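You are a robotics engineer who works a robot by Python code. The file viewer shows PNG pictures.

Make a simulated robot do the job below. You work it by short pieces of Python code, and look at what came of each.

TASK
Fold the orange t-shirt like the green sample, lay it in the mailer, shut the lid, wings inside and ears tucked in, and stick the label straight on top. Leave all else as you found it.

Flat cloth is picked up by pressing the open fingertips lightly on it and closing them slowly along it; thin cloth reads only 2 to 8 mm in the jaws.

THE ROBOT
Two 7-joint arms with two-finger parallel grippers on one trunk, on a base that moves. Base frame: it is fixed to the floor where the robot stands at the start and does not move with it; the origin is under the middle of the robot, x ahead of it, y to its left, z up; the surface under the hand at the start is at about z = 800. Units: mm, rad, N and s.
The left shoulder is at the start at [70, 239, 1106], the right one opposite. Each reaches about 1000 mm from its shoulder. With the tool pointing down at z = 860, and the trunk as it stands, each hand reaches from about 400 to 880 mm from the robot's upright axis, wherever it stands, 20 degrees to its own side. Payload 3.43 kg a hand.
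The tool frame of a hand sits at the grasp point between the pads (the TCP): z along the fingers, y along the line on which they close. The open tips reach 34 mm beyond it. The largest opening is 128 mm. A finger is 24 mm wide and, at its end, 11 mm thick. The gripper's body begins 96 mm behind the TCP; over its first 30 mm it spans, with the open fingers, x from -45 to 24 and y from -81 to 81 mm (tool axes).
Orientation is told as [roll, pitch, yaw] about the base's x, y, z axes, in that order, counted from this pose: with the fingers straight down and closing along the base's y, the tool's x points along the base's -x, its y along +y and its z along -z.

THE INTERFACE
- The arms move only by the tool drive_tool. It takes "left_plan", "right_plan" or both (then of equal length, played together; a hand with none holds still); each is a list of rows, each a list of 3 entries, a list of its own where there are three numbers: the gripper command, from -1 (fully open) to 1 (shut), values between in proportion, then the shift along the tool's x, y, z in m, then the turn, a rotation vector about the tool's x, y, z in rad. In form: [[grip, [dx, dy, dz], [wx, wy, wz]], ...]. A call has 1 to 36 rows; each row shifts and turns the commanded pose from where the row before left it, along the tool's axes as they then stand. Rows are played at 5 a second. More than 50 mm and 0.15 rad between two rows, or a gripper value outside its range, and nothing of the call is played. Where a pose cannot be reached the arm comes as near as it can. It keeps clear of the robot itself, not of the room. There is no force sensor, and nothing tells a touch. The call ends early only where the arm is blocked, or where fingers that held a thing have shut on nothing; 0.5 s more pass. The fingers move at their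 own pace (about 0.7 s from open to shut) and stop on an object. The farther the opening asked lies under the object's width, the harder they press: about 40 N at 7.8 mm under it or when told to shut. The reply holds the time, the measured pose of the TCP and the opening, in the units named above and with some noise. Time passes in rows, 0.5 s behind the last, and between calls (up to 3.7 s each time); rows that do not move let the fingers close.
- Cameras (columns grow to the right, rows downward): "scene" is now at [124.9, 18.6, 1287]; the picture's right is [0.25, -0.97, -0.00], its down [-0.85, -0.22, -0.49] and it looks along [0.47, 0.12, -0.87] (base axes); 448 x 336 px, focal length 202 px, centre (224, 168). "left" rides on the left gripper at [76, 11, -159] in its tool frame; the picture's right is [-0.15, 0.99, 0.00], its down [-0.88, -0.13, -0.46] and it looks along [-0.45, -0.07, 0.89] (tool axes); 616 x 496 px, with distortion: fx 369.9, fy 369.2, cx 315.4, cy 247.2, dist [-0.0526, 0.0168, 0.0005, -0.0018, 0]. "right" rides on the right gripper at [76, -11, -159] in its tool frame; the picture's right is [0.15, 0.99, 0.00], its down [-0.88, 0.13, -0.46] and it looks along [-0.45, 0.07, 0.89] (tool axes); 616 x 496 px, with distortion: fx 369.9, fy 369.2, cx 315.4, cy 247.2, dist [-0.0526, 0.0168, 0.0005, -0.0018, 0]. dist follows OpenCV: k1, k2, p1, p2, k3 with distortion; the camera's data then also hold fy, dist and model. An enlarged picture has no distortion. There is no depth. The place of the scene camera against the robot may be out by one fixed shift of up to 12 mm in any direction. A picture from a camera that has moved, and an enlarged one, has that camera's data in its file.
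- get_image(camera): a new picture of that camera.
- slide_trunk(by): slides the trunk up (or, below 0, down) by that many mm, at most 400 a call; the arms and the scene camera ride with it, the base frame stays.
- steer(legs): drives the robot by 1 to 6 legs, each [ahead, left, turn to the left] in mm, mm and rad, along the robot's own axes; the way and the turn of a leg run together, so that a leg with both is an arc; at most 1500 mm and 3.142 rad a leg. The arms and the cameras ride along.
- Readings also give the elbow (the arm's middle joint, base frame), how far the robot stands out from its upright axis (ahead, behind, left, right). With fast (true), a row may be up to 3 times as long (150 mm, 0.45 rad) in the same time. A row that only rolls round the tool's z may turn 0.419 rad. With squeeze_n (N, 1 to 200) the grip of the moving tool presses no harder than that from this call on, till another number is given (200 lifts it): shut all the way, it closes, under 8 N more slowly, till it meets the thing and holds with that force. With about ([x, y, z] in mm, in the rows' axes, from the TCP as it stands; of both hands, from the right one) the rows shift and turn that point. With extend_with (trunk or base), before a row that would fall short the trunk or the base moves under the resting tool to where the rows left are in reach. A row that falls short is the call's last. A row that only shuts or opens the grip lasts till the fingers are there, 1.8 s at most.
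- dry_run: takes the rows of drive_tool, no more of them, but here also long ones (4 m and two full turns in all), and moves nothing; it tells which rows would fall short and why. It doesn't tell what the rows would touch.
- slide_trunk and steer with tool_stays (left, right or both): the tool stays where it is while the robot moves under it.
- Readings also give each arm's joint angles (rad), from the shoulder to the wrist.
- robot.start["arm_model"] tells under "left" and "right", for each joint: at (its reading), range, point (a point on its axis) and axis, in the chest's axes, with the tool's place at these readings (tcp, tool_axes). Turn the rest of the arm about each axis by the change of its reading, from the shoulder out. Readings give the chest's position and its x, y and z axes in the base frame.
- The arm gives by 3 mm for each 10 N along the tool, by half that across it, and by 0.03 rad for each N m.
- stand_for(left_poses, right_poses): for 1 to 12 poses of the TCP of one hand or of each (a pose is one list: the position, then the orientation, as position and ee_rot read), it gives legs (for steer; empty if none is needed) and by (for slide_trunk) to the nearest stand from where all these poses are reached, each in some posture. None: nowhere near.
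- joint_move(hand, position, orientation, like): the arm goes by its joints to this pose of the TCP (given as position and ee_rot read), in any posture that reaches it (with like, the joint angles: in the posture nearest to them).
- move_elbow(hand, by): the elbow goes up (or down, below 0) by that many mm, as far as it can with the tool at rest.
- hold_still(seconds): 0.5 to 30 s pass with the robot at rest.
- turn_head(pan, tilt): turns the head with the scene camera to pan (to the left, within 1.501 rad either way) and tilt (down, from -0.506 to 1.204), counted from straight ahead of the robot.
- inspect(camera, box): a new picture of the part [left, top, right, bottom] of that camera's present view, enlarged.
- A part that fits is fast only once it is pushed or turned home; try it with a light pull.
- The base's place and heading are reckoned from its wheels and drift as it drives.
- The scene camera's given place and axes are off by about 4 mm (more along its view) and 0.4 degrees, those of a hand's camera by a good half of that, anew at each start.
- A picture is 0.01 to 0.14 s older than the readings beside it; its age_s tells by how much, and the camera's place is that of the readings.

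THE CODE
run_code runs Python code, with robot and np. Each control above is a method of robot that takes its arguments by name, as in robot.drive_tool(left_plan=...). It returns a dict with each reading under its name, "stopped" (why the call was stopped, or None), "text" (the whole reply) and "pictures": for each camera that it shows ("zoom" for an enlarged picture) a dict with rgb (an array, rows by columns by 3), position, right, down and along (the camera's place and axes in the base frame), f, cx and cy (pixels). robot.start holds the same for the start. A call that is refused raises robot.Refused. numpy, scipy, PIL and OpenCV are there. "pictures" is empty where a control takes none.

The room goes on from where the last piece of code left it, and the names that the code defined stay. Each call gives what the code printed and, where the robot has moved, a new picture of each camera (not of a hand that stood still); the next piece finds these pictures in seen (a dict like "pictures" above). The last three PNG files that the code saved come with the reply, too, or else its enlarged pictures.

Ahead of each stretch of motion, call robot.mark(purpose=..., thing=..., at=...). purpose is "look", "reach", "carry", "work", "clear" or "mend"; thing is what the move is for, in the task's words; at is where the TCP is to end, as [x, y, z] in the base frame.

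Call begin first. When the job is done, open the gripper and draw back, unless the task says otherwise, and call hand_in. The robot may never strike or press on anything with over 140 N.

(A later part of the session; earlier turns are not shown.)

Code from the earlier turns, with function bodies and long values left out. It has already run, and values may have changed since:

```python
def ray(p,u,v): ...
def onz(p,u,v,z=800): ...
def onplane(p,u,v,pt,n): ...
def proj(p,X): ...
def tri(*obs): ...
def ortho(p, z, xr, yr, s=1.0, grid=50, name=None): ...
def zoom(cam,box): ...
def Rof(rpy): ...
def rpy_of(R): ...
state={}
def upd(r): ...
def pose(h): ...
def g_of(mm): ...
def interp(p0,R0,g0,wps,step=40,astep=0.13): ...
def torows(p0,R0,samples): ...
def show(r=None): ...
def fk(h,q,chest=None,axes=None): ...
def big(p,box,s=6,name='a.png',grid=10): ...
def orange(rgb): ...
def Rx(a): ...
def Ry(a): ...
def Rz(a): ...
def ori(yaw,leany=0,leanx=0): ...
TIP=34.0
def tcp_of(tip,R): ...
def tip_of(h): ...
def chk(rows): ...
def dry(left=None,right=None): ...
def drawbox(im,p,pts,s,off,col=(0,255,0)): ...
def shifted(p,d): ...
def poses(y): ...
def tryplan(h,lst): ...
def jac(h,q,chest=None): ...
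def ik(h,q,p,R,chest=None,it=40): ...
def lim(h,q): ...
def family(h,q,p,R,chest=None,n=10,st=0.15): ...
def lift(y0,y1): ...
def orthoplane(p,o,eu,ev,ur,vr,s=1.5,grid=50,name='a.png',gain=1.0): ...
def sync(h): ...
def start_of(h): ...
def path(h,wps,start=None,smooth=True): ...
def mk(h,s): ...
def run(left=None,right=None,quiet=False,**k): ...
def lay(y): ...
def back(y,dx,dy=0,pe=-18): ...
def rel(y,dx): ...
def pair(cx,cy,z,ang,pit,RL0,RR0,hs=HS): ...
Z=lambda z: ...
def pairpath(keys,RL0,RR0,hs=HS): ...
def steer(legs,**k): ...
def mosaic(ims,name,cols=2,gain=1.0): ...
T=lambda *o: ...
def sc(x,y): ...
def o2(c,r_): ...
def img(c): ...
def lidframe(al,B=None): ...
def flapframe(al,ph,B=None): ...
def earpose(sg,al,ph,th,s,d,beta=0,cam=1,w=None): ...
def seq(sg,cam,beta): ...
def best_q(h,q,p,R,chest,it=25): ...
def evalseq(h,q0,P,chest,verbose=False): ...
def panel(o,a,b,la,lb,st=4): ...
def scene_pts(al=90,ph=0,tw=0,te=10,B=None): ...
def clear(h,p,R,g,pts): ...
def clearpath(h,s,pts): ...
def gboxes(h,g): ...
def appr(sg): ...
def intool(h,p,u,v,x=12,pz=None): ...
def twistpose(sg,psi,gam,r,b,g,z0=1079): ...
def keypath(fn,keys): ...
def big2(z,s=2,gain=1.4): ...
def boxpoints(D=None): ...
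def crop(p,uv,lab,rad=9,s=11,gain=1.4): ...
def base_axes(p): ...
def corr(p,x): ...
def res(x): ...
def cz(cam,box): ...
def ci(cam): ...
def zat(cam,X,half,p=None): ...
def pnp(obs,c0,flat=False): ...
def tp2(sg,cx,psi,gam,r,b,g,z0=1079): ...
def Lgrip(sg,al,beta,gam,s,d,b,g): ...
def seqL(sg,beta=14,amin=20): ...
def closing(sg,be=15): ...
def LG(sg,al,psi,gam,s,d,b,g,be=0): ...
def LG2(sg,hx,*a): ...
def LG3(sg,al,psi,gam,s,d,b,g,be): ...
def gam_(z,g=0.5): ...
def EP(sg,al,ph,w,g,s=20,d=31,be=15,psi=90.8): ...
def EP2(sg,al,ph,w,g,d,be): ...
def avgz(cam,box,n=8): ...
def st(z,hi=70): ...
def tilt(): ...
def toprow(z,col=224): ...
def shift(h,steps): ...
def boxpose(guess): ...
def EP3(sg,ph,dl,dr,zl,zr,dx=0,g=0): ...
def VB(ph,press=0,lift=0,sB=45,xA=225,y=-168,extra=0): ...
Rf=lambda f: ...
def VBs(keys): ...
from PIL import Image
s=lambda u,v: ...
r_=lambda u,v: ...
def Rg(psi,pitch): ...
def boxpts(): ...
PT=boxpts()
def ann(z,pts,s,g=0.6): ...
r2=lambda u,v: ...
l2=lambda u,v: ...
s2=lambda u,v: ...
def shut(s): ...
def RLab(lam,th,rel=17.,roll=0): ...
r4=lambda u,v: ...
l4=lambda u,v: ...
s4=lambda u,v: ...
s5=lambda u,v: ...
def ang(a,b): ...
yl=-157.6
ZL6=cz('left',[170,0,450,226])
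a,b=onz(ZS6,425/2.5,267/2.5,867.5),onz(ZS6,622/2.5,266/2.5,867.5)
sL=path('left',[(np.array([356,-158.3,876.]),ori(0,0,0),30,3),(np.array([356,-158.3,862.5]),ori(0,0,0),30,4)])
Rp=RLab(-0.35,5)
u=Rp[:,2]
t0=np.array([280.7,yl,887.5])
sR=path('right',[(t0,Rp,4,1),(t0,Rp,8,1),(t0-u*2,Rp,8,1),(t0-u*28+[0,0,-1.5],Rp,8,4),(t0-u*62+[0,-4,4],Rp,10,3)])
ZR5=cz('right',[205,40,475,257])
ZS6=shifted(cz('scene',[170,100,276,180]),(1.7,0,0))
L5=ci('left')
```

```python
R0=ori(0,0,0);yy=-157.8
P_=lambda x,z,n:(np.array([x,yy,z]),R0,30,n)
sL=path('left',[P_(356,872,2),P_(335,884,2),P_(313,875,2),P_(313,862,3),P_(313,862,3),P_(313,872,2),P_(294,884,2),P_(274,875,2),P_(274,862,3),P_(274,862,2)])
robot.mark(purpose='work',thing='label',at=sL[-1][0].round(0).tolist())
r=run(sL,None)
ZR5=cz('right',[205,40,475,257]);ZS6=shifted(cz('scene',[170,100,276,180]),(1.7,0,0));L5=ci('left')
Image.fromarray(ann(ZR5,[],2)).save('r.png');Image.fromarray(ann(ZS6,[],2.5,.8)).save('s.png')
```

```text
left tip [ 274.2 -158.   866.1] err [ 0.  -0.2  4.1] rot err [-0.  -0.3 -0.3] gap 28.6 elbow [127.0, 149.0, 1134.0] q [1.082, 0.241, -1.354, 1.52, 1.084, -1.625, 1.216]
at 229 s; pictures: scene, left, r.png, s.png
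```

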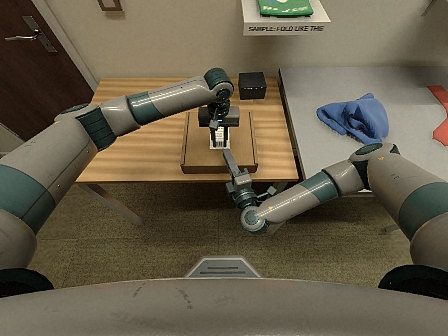

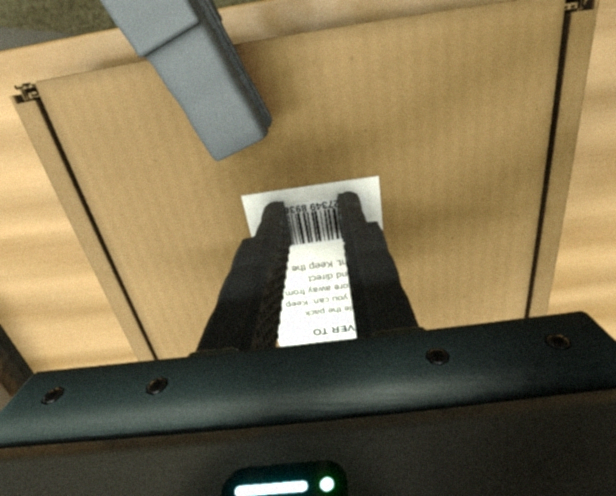

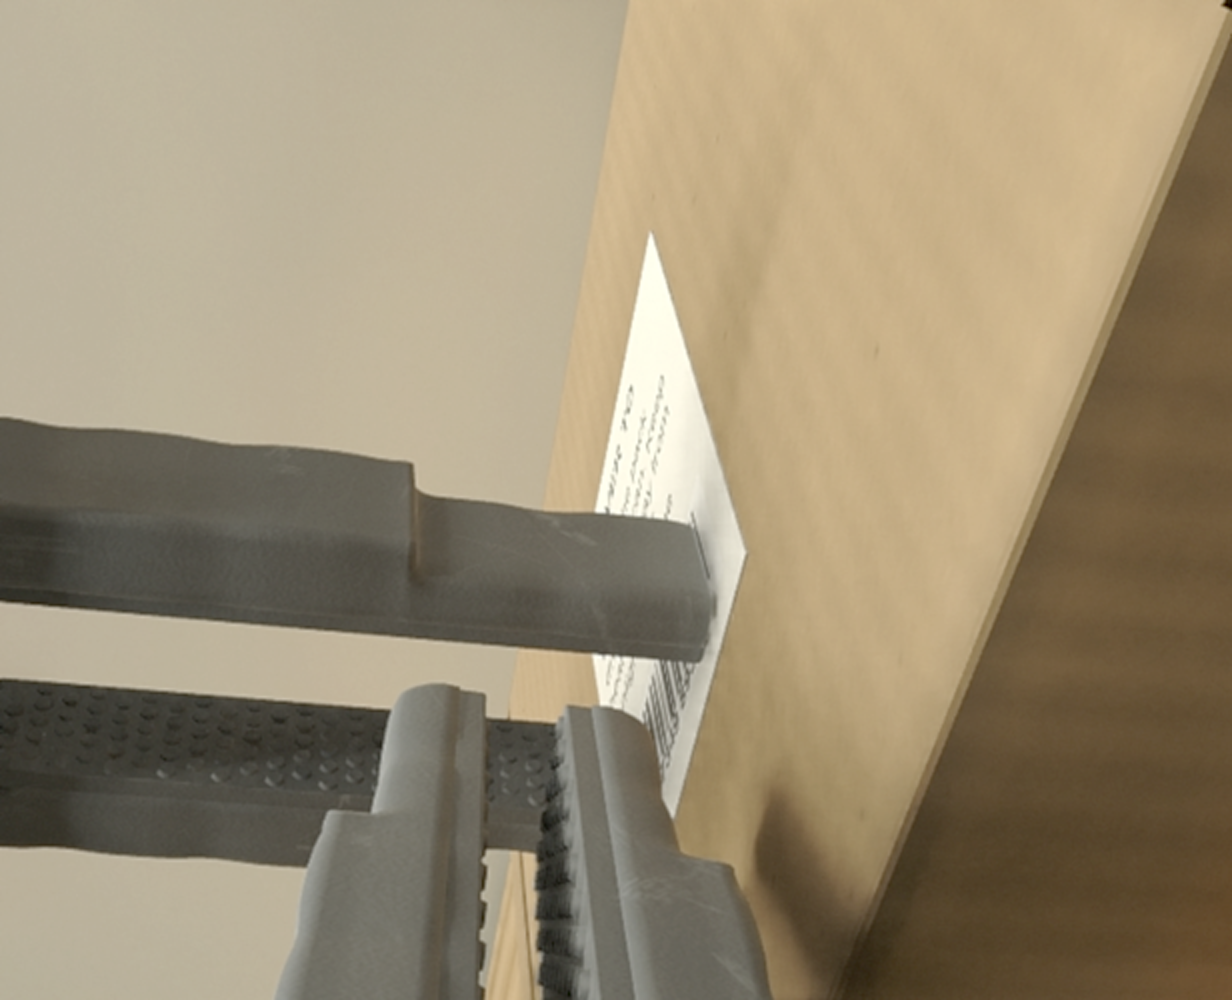

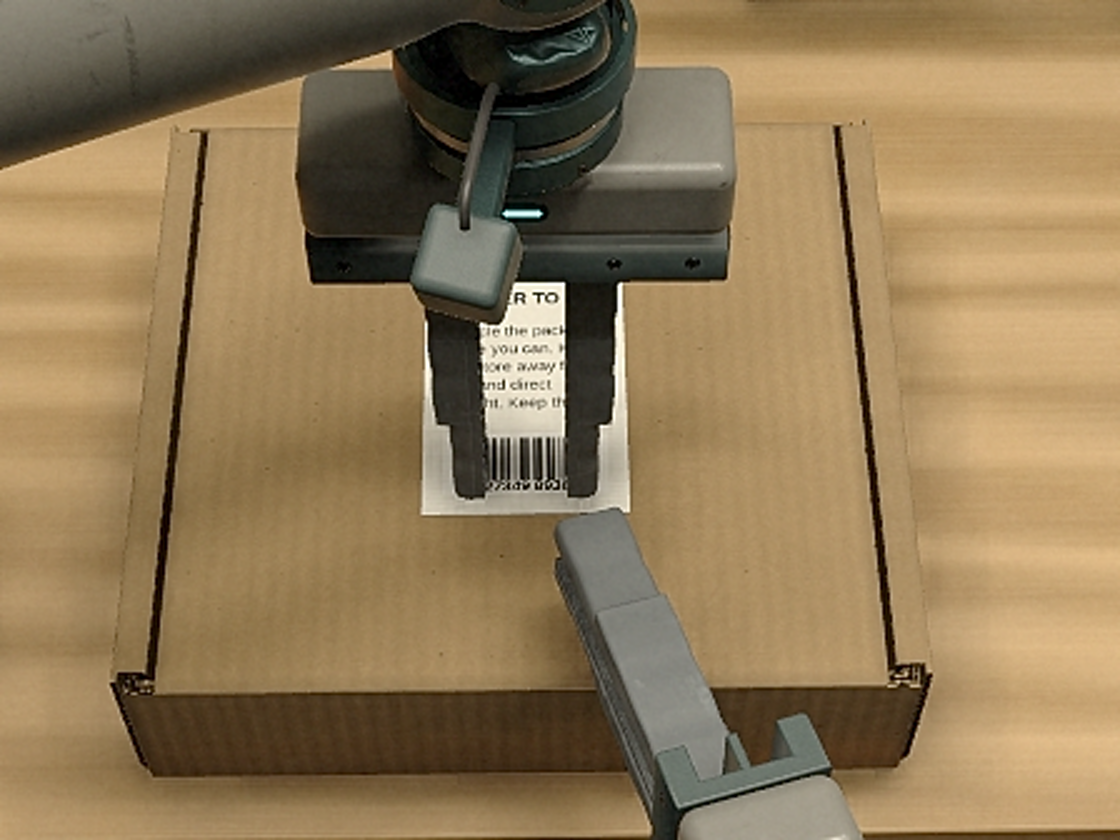

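```python
sL=path('left',[(np.array([274,-157,890.]),R0,30,2),(np.array([270,-110,965.]),ori(0,0,-3),70,4),(np.array([260,30,1020.]),ori(0,0,-10),128,6)])
dry(sL,None)
robot.mark(purpose='clear',thing='label',at=sL[-1][0].round(0).tolist())
r=run(sL,None)
ZR6=cz('right',[280,70,420,250]);ZS7=shifted(cz('scene',[170,100,276,180]),(1.7,0,0));L6=ci('left');R6=ci('right')
Image.fromarray(ann(ZR6,[],2)).save('r.png');Image.fromarray(ann(ZS7,[],2.5,.8)).save('s.png');Image.fromarray(ann(cz('right',[430,0,616,150]),[],2,.5)).save('r2.png')
```

```text
{'left_plan': (12, (np.float64(29.8), np.float64(0.02)))} every row is in reach
left tip [ 260.5   30.5 1019. ] err [ 0.4  0.5 -1. ] rot err [-0.  -0.2 -0.4] gap 127.7 elbow [78.0, 335.0, 1220.0] q [1.223, 0.714, -1.22, 2.039, 1.211, -1.731, 1.227]
at 232 s; pictures: scene, left, r.png, s.png, r2.png
```

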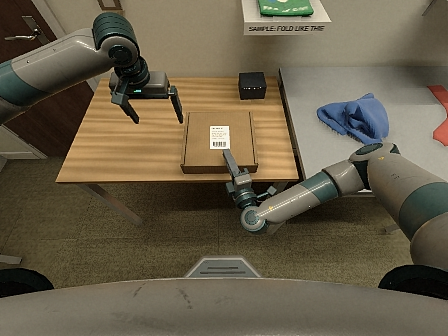

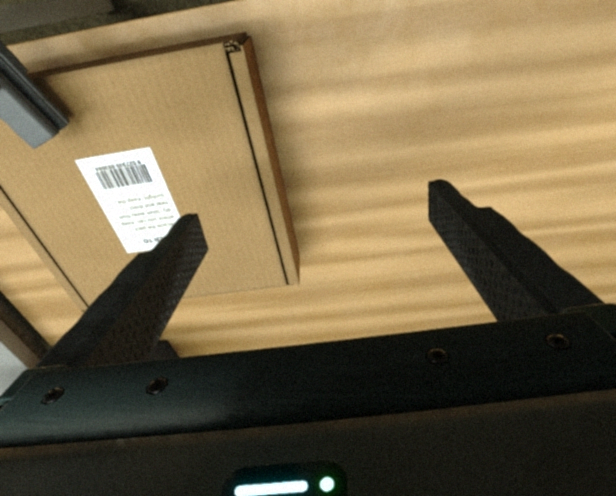

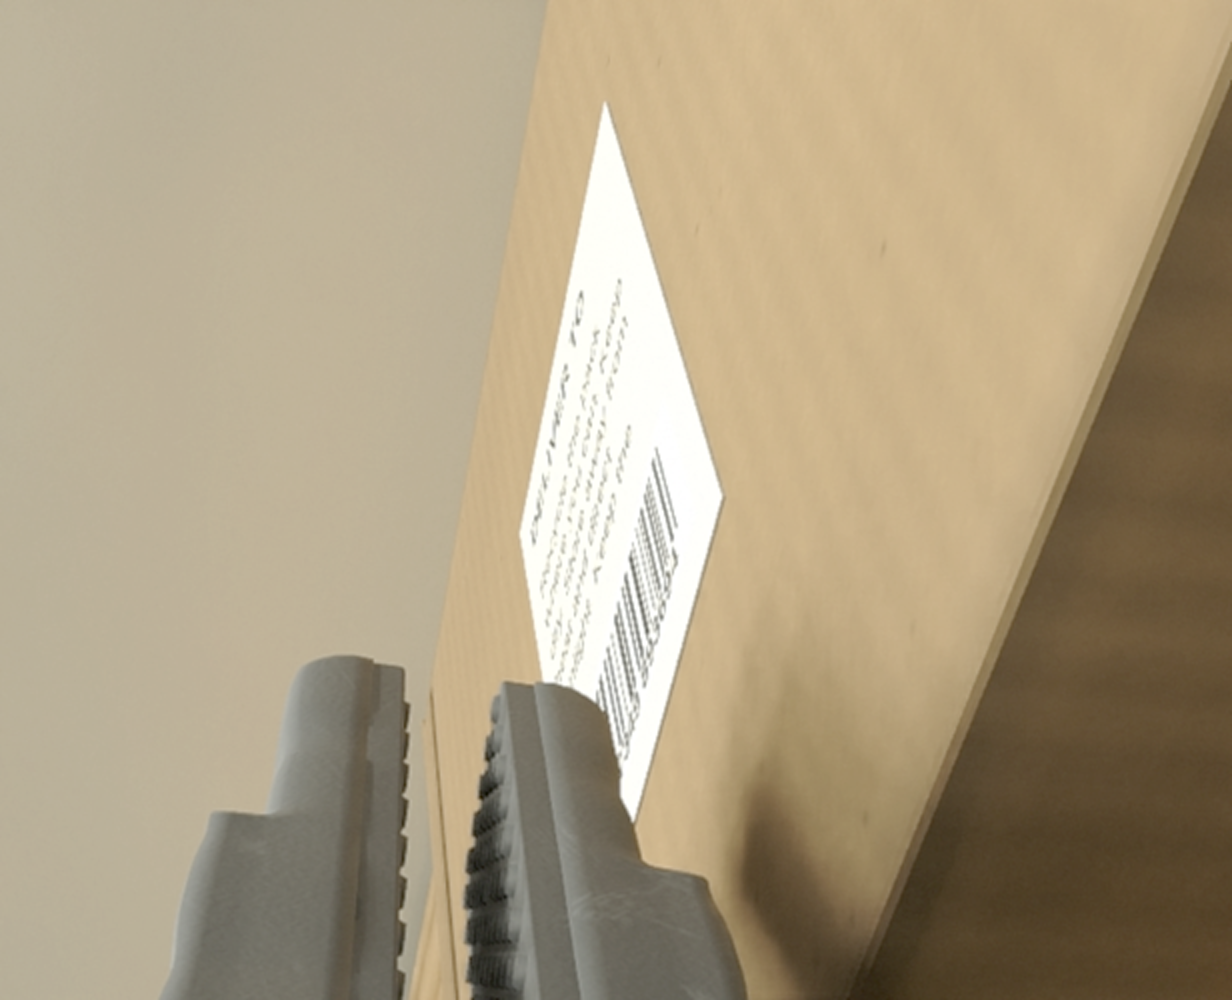

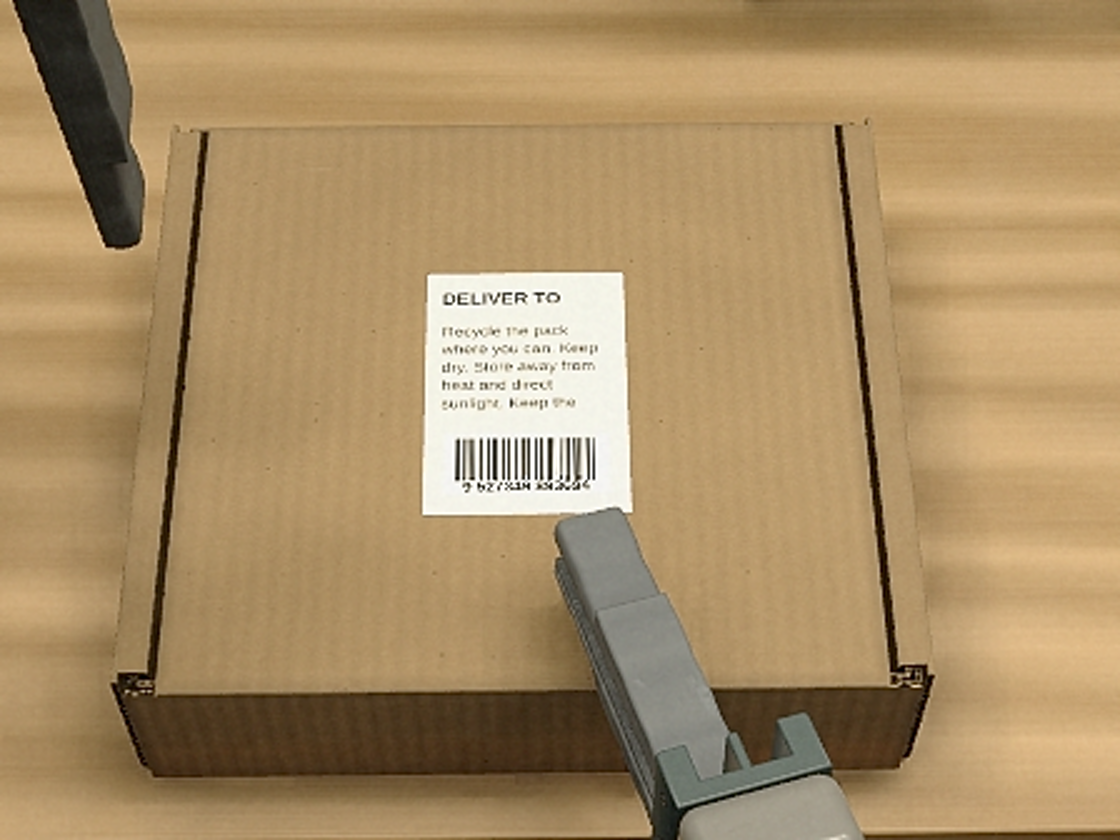

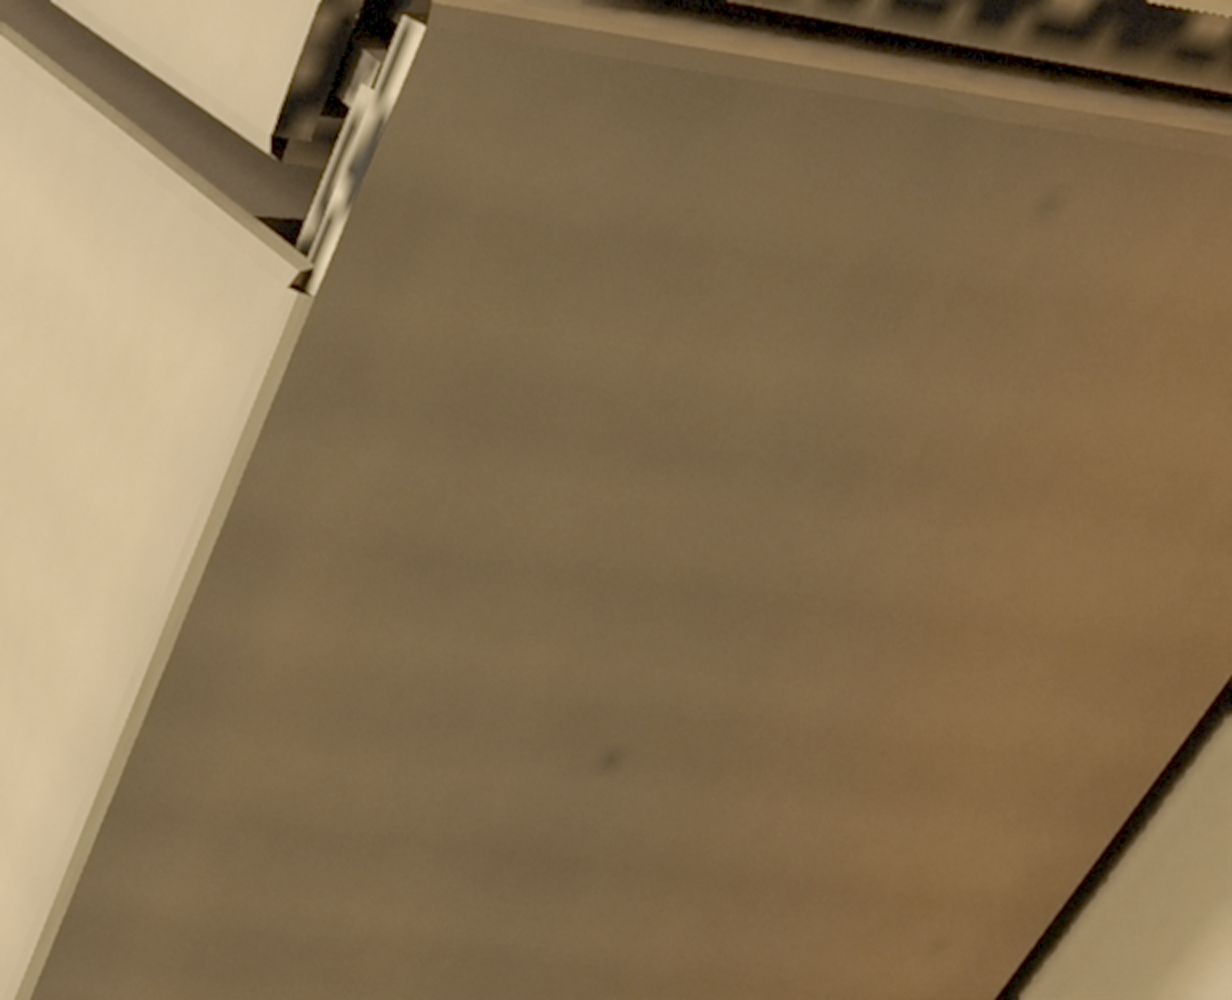

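```python
sR=path('right',[(np.array([215,-205,935.]),Rg(17,8),25,3),(np.array([215,-290,1000.]),Rg(18,16),90,4),(np.array([225,-370,1030.]),Rg(20,24),128,4)])
clearpath('right',sR,PT);dry(None,sR)
print(evalseq('right',np.array(state['right_joint angles']),[(p+R[:,2]*TIP,R) for p,R,g in sR[::2]],np.array(state['chest position']),True))
```

```text
right {'mailer': (19.6, 'F+', 0), 'table': (81.1, 'rail', 0), 'holder': (364.2, 'f-', 0), 'shelf': (266.3, 'f-', 10)}
{'right_plan': (11, (np.float64(30.5), np.float64(0.036)))} every row is in reach
[ 218. -185.  908.] [ 0.49  0.55 -1.56  2.03 -0.99 -1.22  0.06] elbow [ -73. -595.  990.] 0.49
[ 215. -205.  935.] [ 0.38  0.6  -1.38  2.15 -0.9  -1.13 -0.13] elbow [-110. -614.  984.] 0.36
[ 215. -243.  969.] [ 0.36  0.69 -1.25  2.31 -0.7  -1.11 -0.28] elbow [-122. -649. 1003.] 0.21
[ 215. -290. 1000.] [ 0.38  0.82 -1.15  2.44 -0.49 -1.12 -0.35] elbow [-127. -693. 1040.] 0.08
[ 218. -331. 1019.] [ 0.45  0.96 -1.12  2.5  -0.29 -1.09 -0.35] elbow [-126. -734. 1091.] 0.02
[ 225. -370. 1030.] [ 0.52  1.1  -1.09  2.5  -0.1  -1.   -0.35] elbow [-133. -768. 1144.] 0.01
0.010630471543285225
at 232 s; pictures: scene
```

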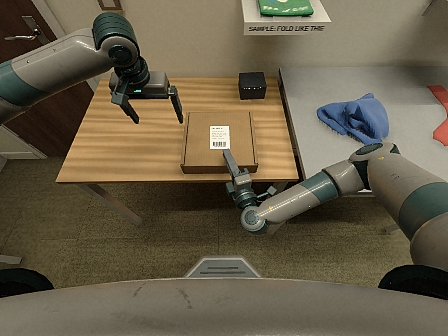

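```python
sR=path('right',[(np.array([222,-205,935.]),Rg(17,8),25,3),(np.array([245,-290,995.]),Rg(17,18),90,4),(np.array([275,-375,1015.]),Rg(17,28),128,4)])
clearpath('right',sR,PT)
m=evalseq('right',np.array(state['right_joint angles']),[(p+R[:,2]*TIP,R) for p,R,g in sR[::2]],np.array(state['chest position']));print(m)
if m>0.1:
    robot.mark(purpose='clear',thing='mailer',at=sR[-1][0].round(0).tolist())
    r=run(None,sR)
    ZS8=shifted(cz('scene',[165,62,295,182]),(1.7,0,0))
    Image.fromarray(ann(ZS8,[],2.5,.8)).save('s.png')
    Z9=shifted(cz('scene',[175,105,265,175]),(1.7,0,0));ortho(Z9,867.5,(160,480),(-320,0),3.5,50,'o.png')
    Image.fromarray(ann(cz('left',[150,0,330,145]),[],2,.6)).save('l.png')
```

```text
right {'mailer': (20.0, 'F+', 0), 'table': (78.9, 'rail', 0), 'holder': (333.9, 'f-', 10), 'shelf': (217.4, 'f-', 10)}
0.1097486209485532
right tip [ 275.8 -375.1 1015.8] err [ 0.8 -0.3  0.7] rot err [ 0.2 -0.1  0.3] gap 128.1 elbow [-7.0, -748.0, 1288.0] q [1.484, 1.007, -2.147, 2.384, -0.182, -1.068, 0.208]
at 235 s; pictures: scene, right, s.png, o.png, l.png
```

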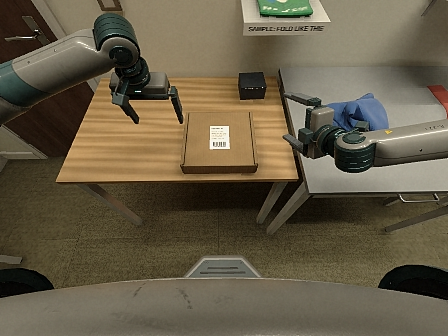

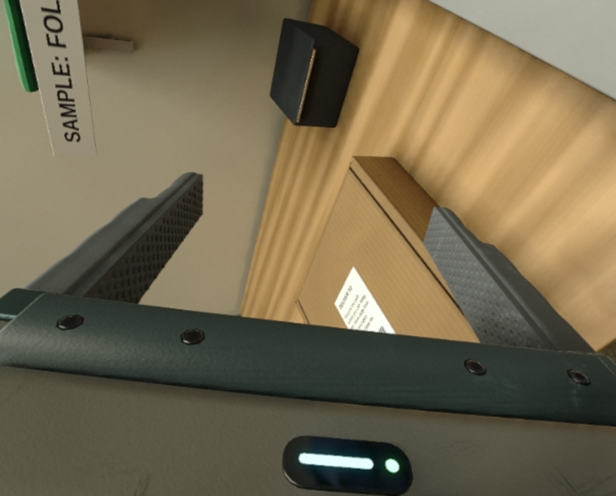

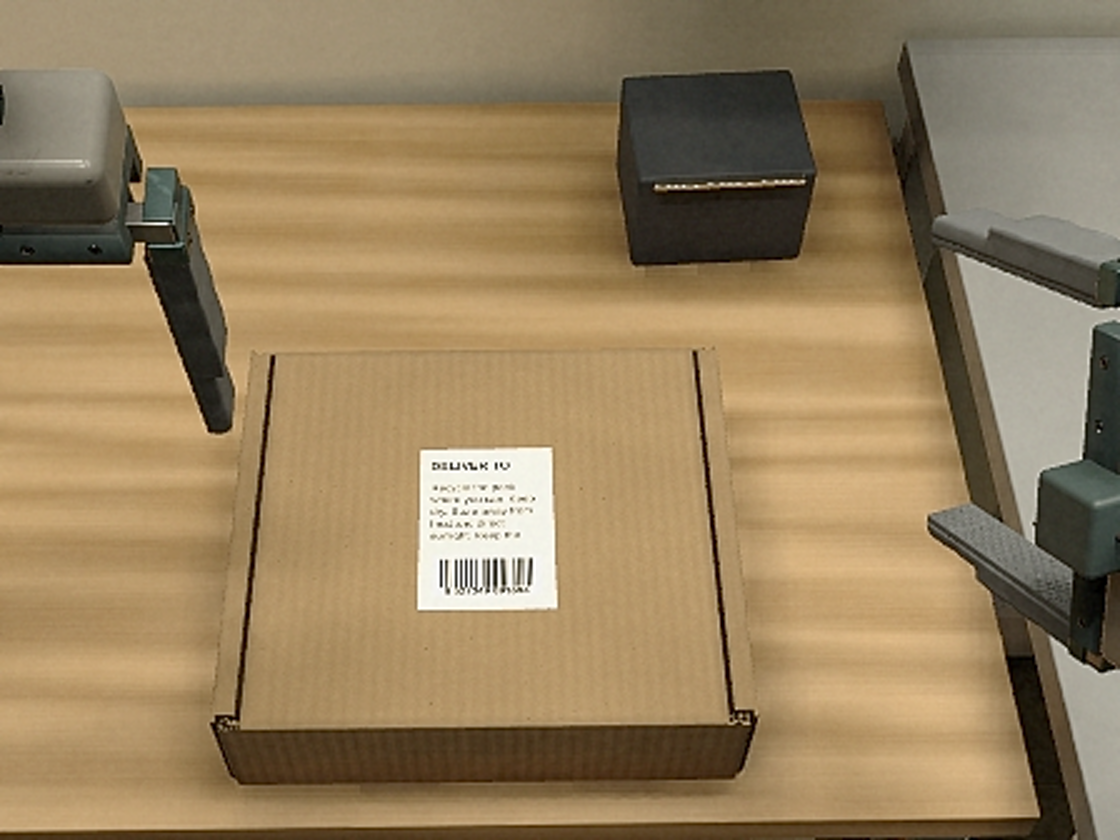

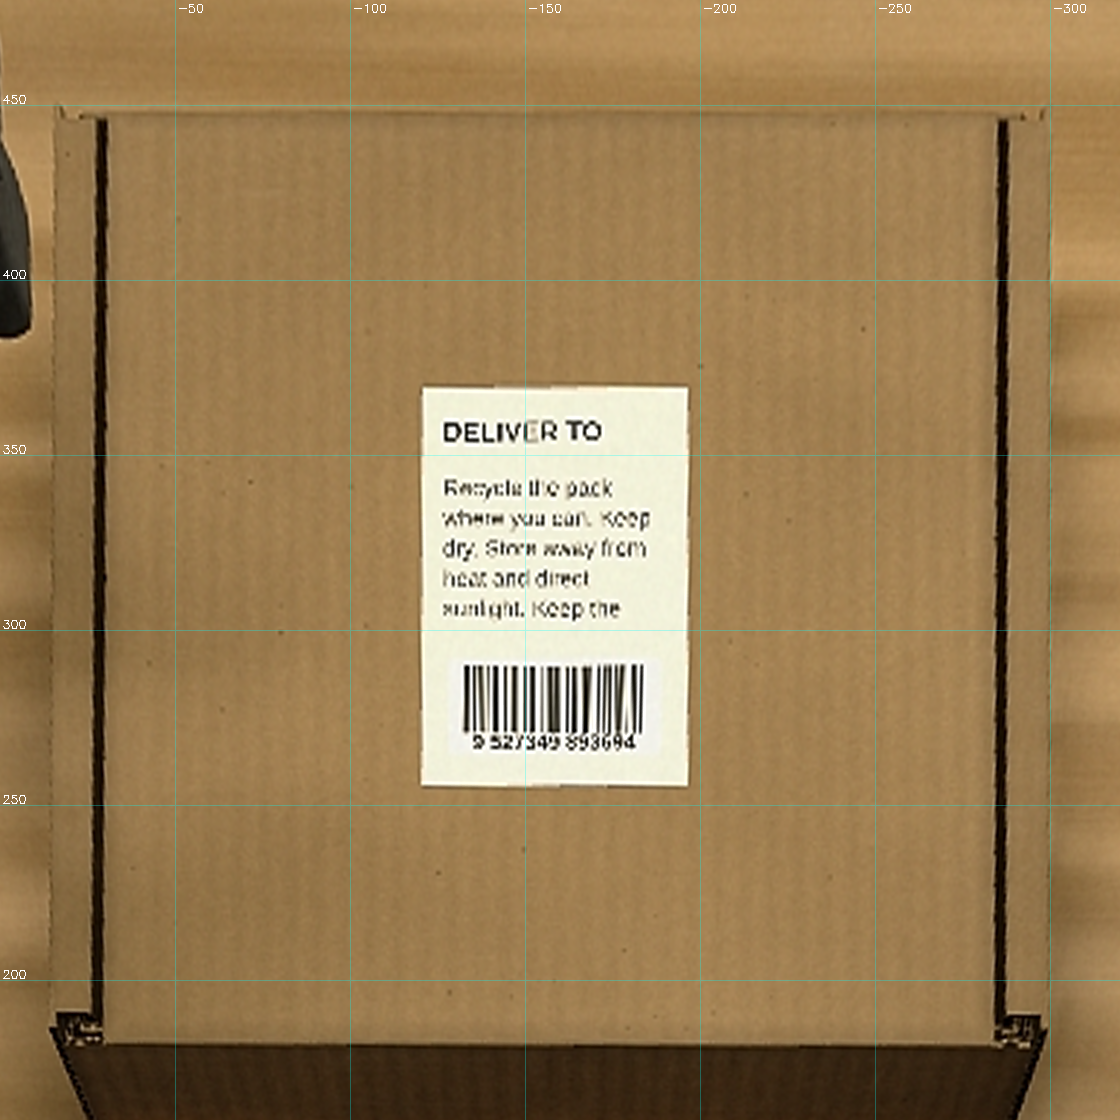

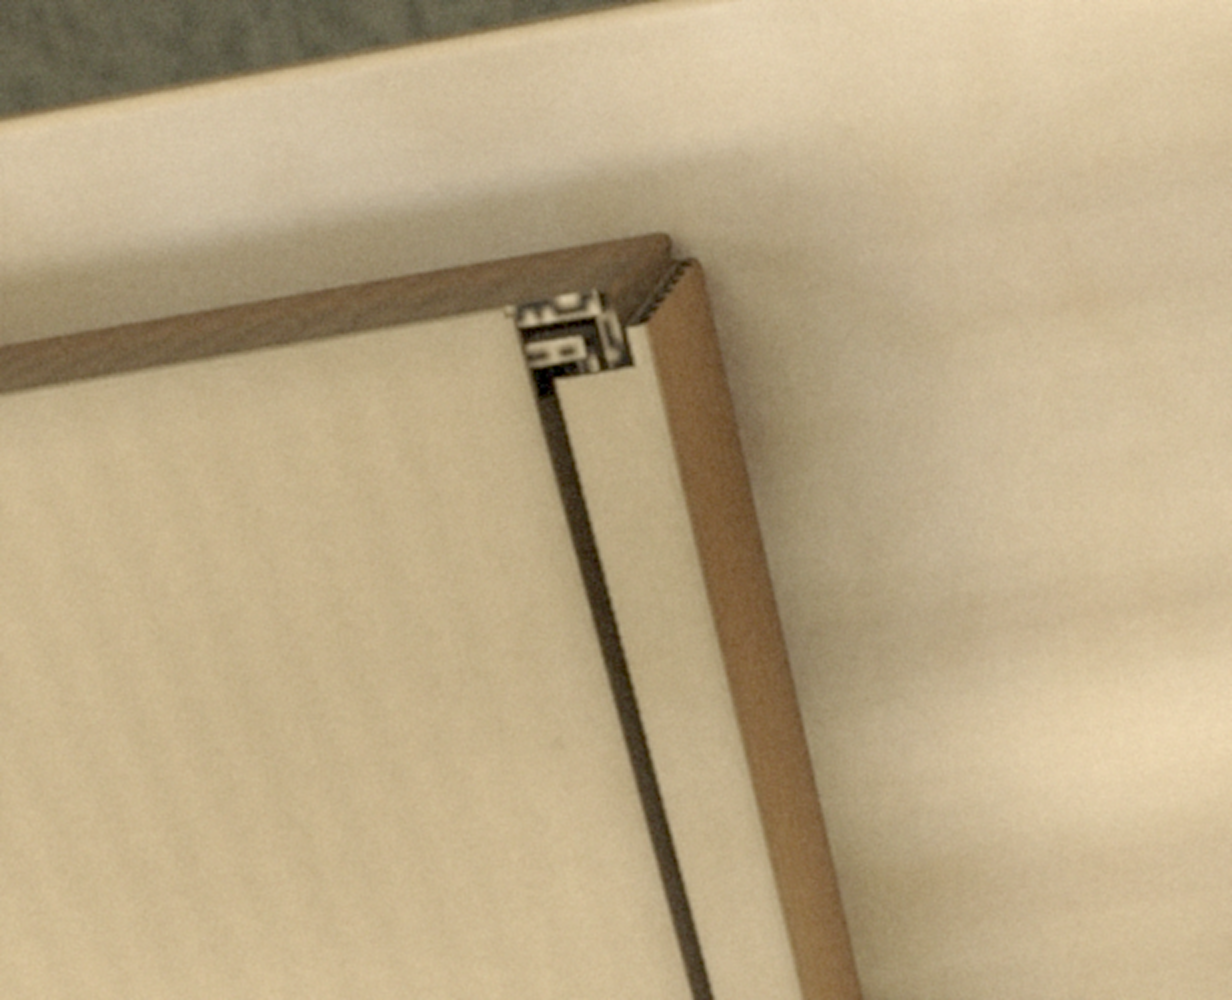

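```python
ZLc=cz('left',[150,0,330,145])
b=tri((ZLc,666/2,235/2),(ZS8,240/2.5,783/2.5));t=tri((ZLc,515/2,305/2),(ZS8,241/2.5,728/2.5))
print('flap bottom',b,'flap top',t,'tilt deg',np.degrees(np.arctan2(t[0][0]-b[0][0],t[0][2]-b[0][2])).round(1))
S=ci('scene');Image.fromarray(S['rgb']).resize((1344,1008),Image.LANCZOS).save('s.png')
Image.fromarray(robot.start['pictures']['scene']['rgb']).resize((896,672),Image.LANCZOS).save('s0.png')
```

```text
flap bottom (array([185.9, -18.8, 801. ]), [0.2, 0.2]) flap top (array([184.6, -29.5, 863.5]), [0.5, 0.5]) tilt deg -1.2
at 235 s; pictures: s.png, s0.png
```

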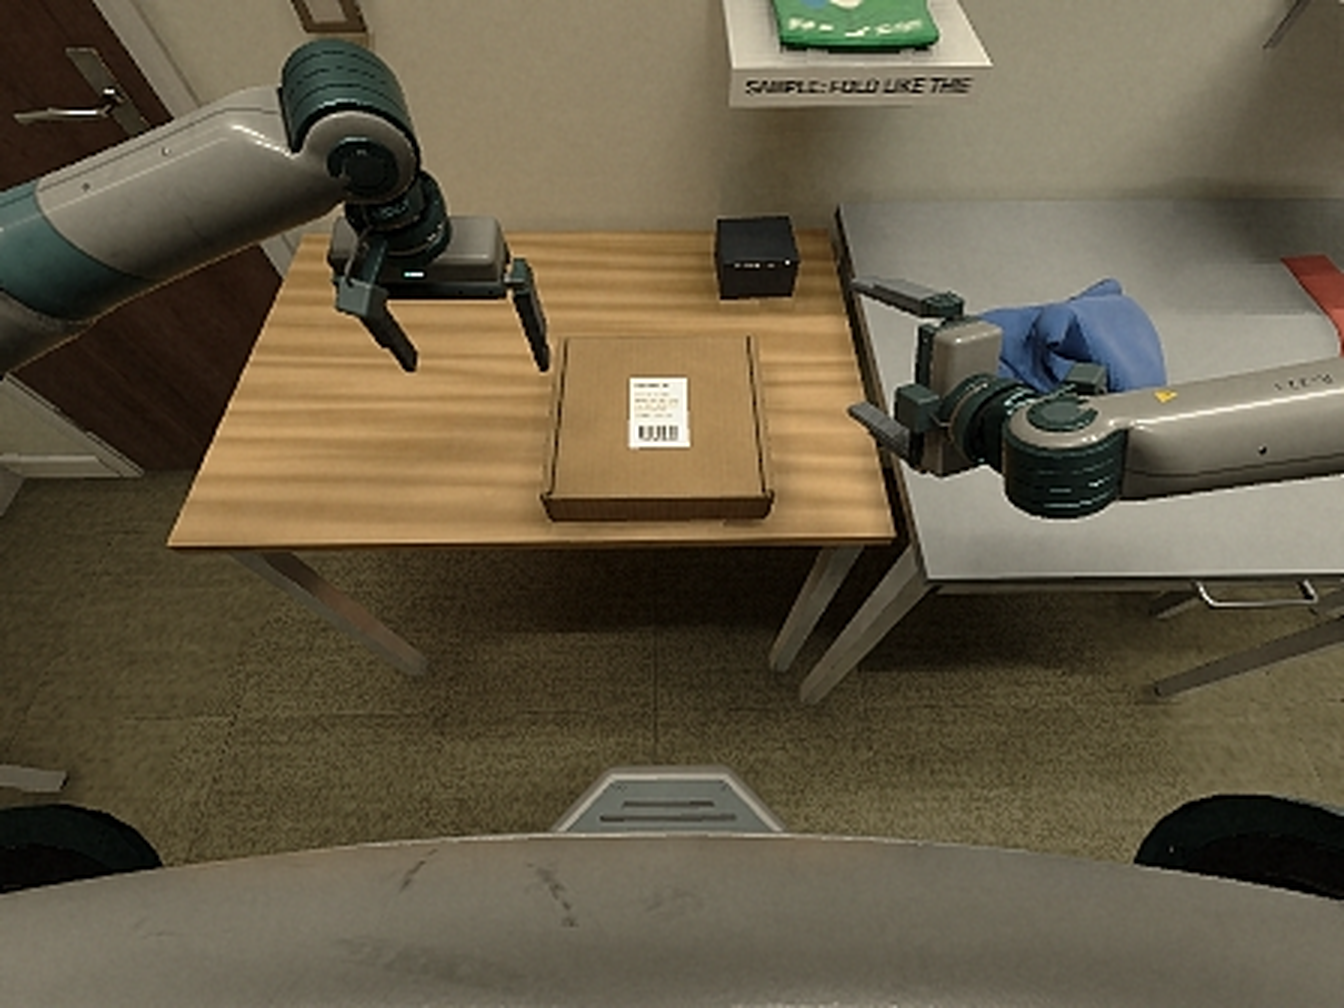

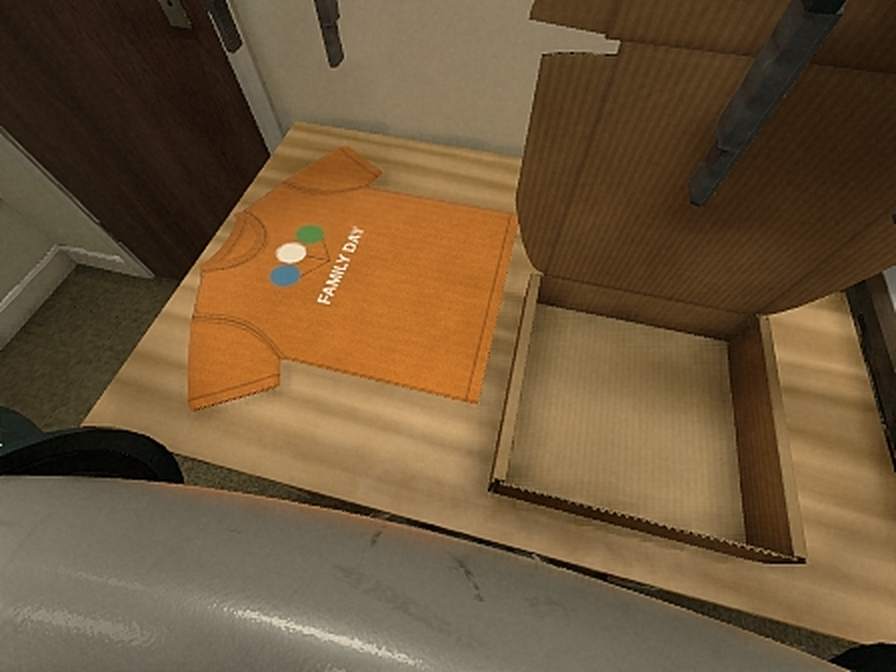

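Request:
hand_in()

```text
Handed in.
```

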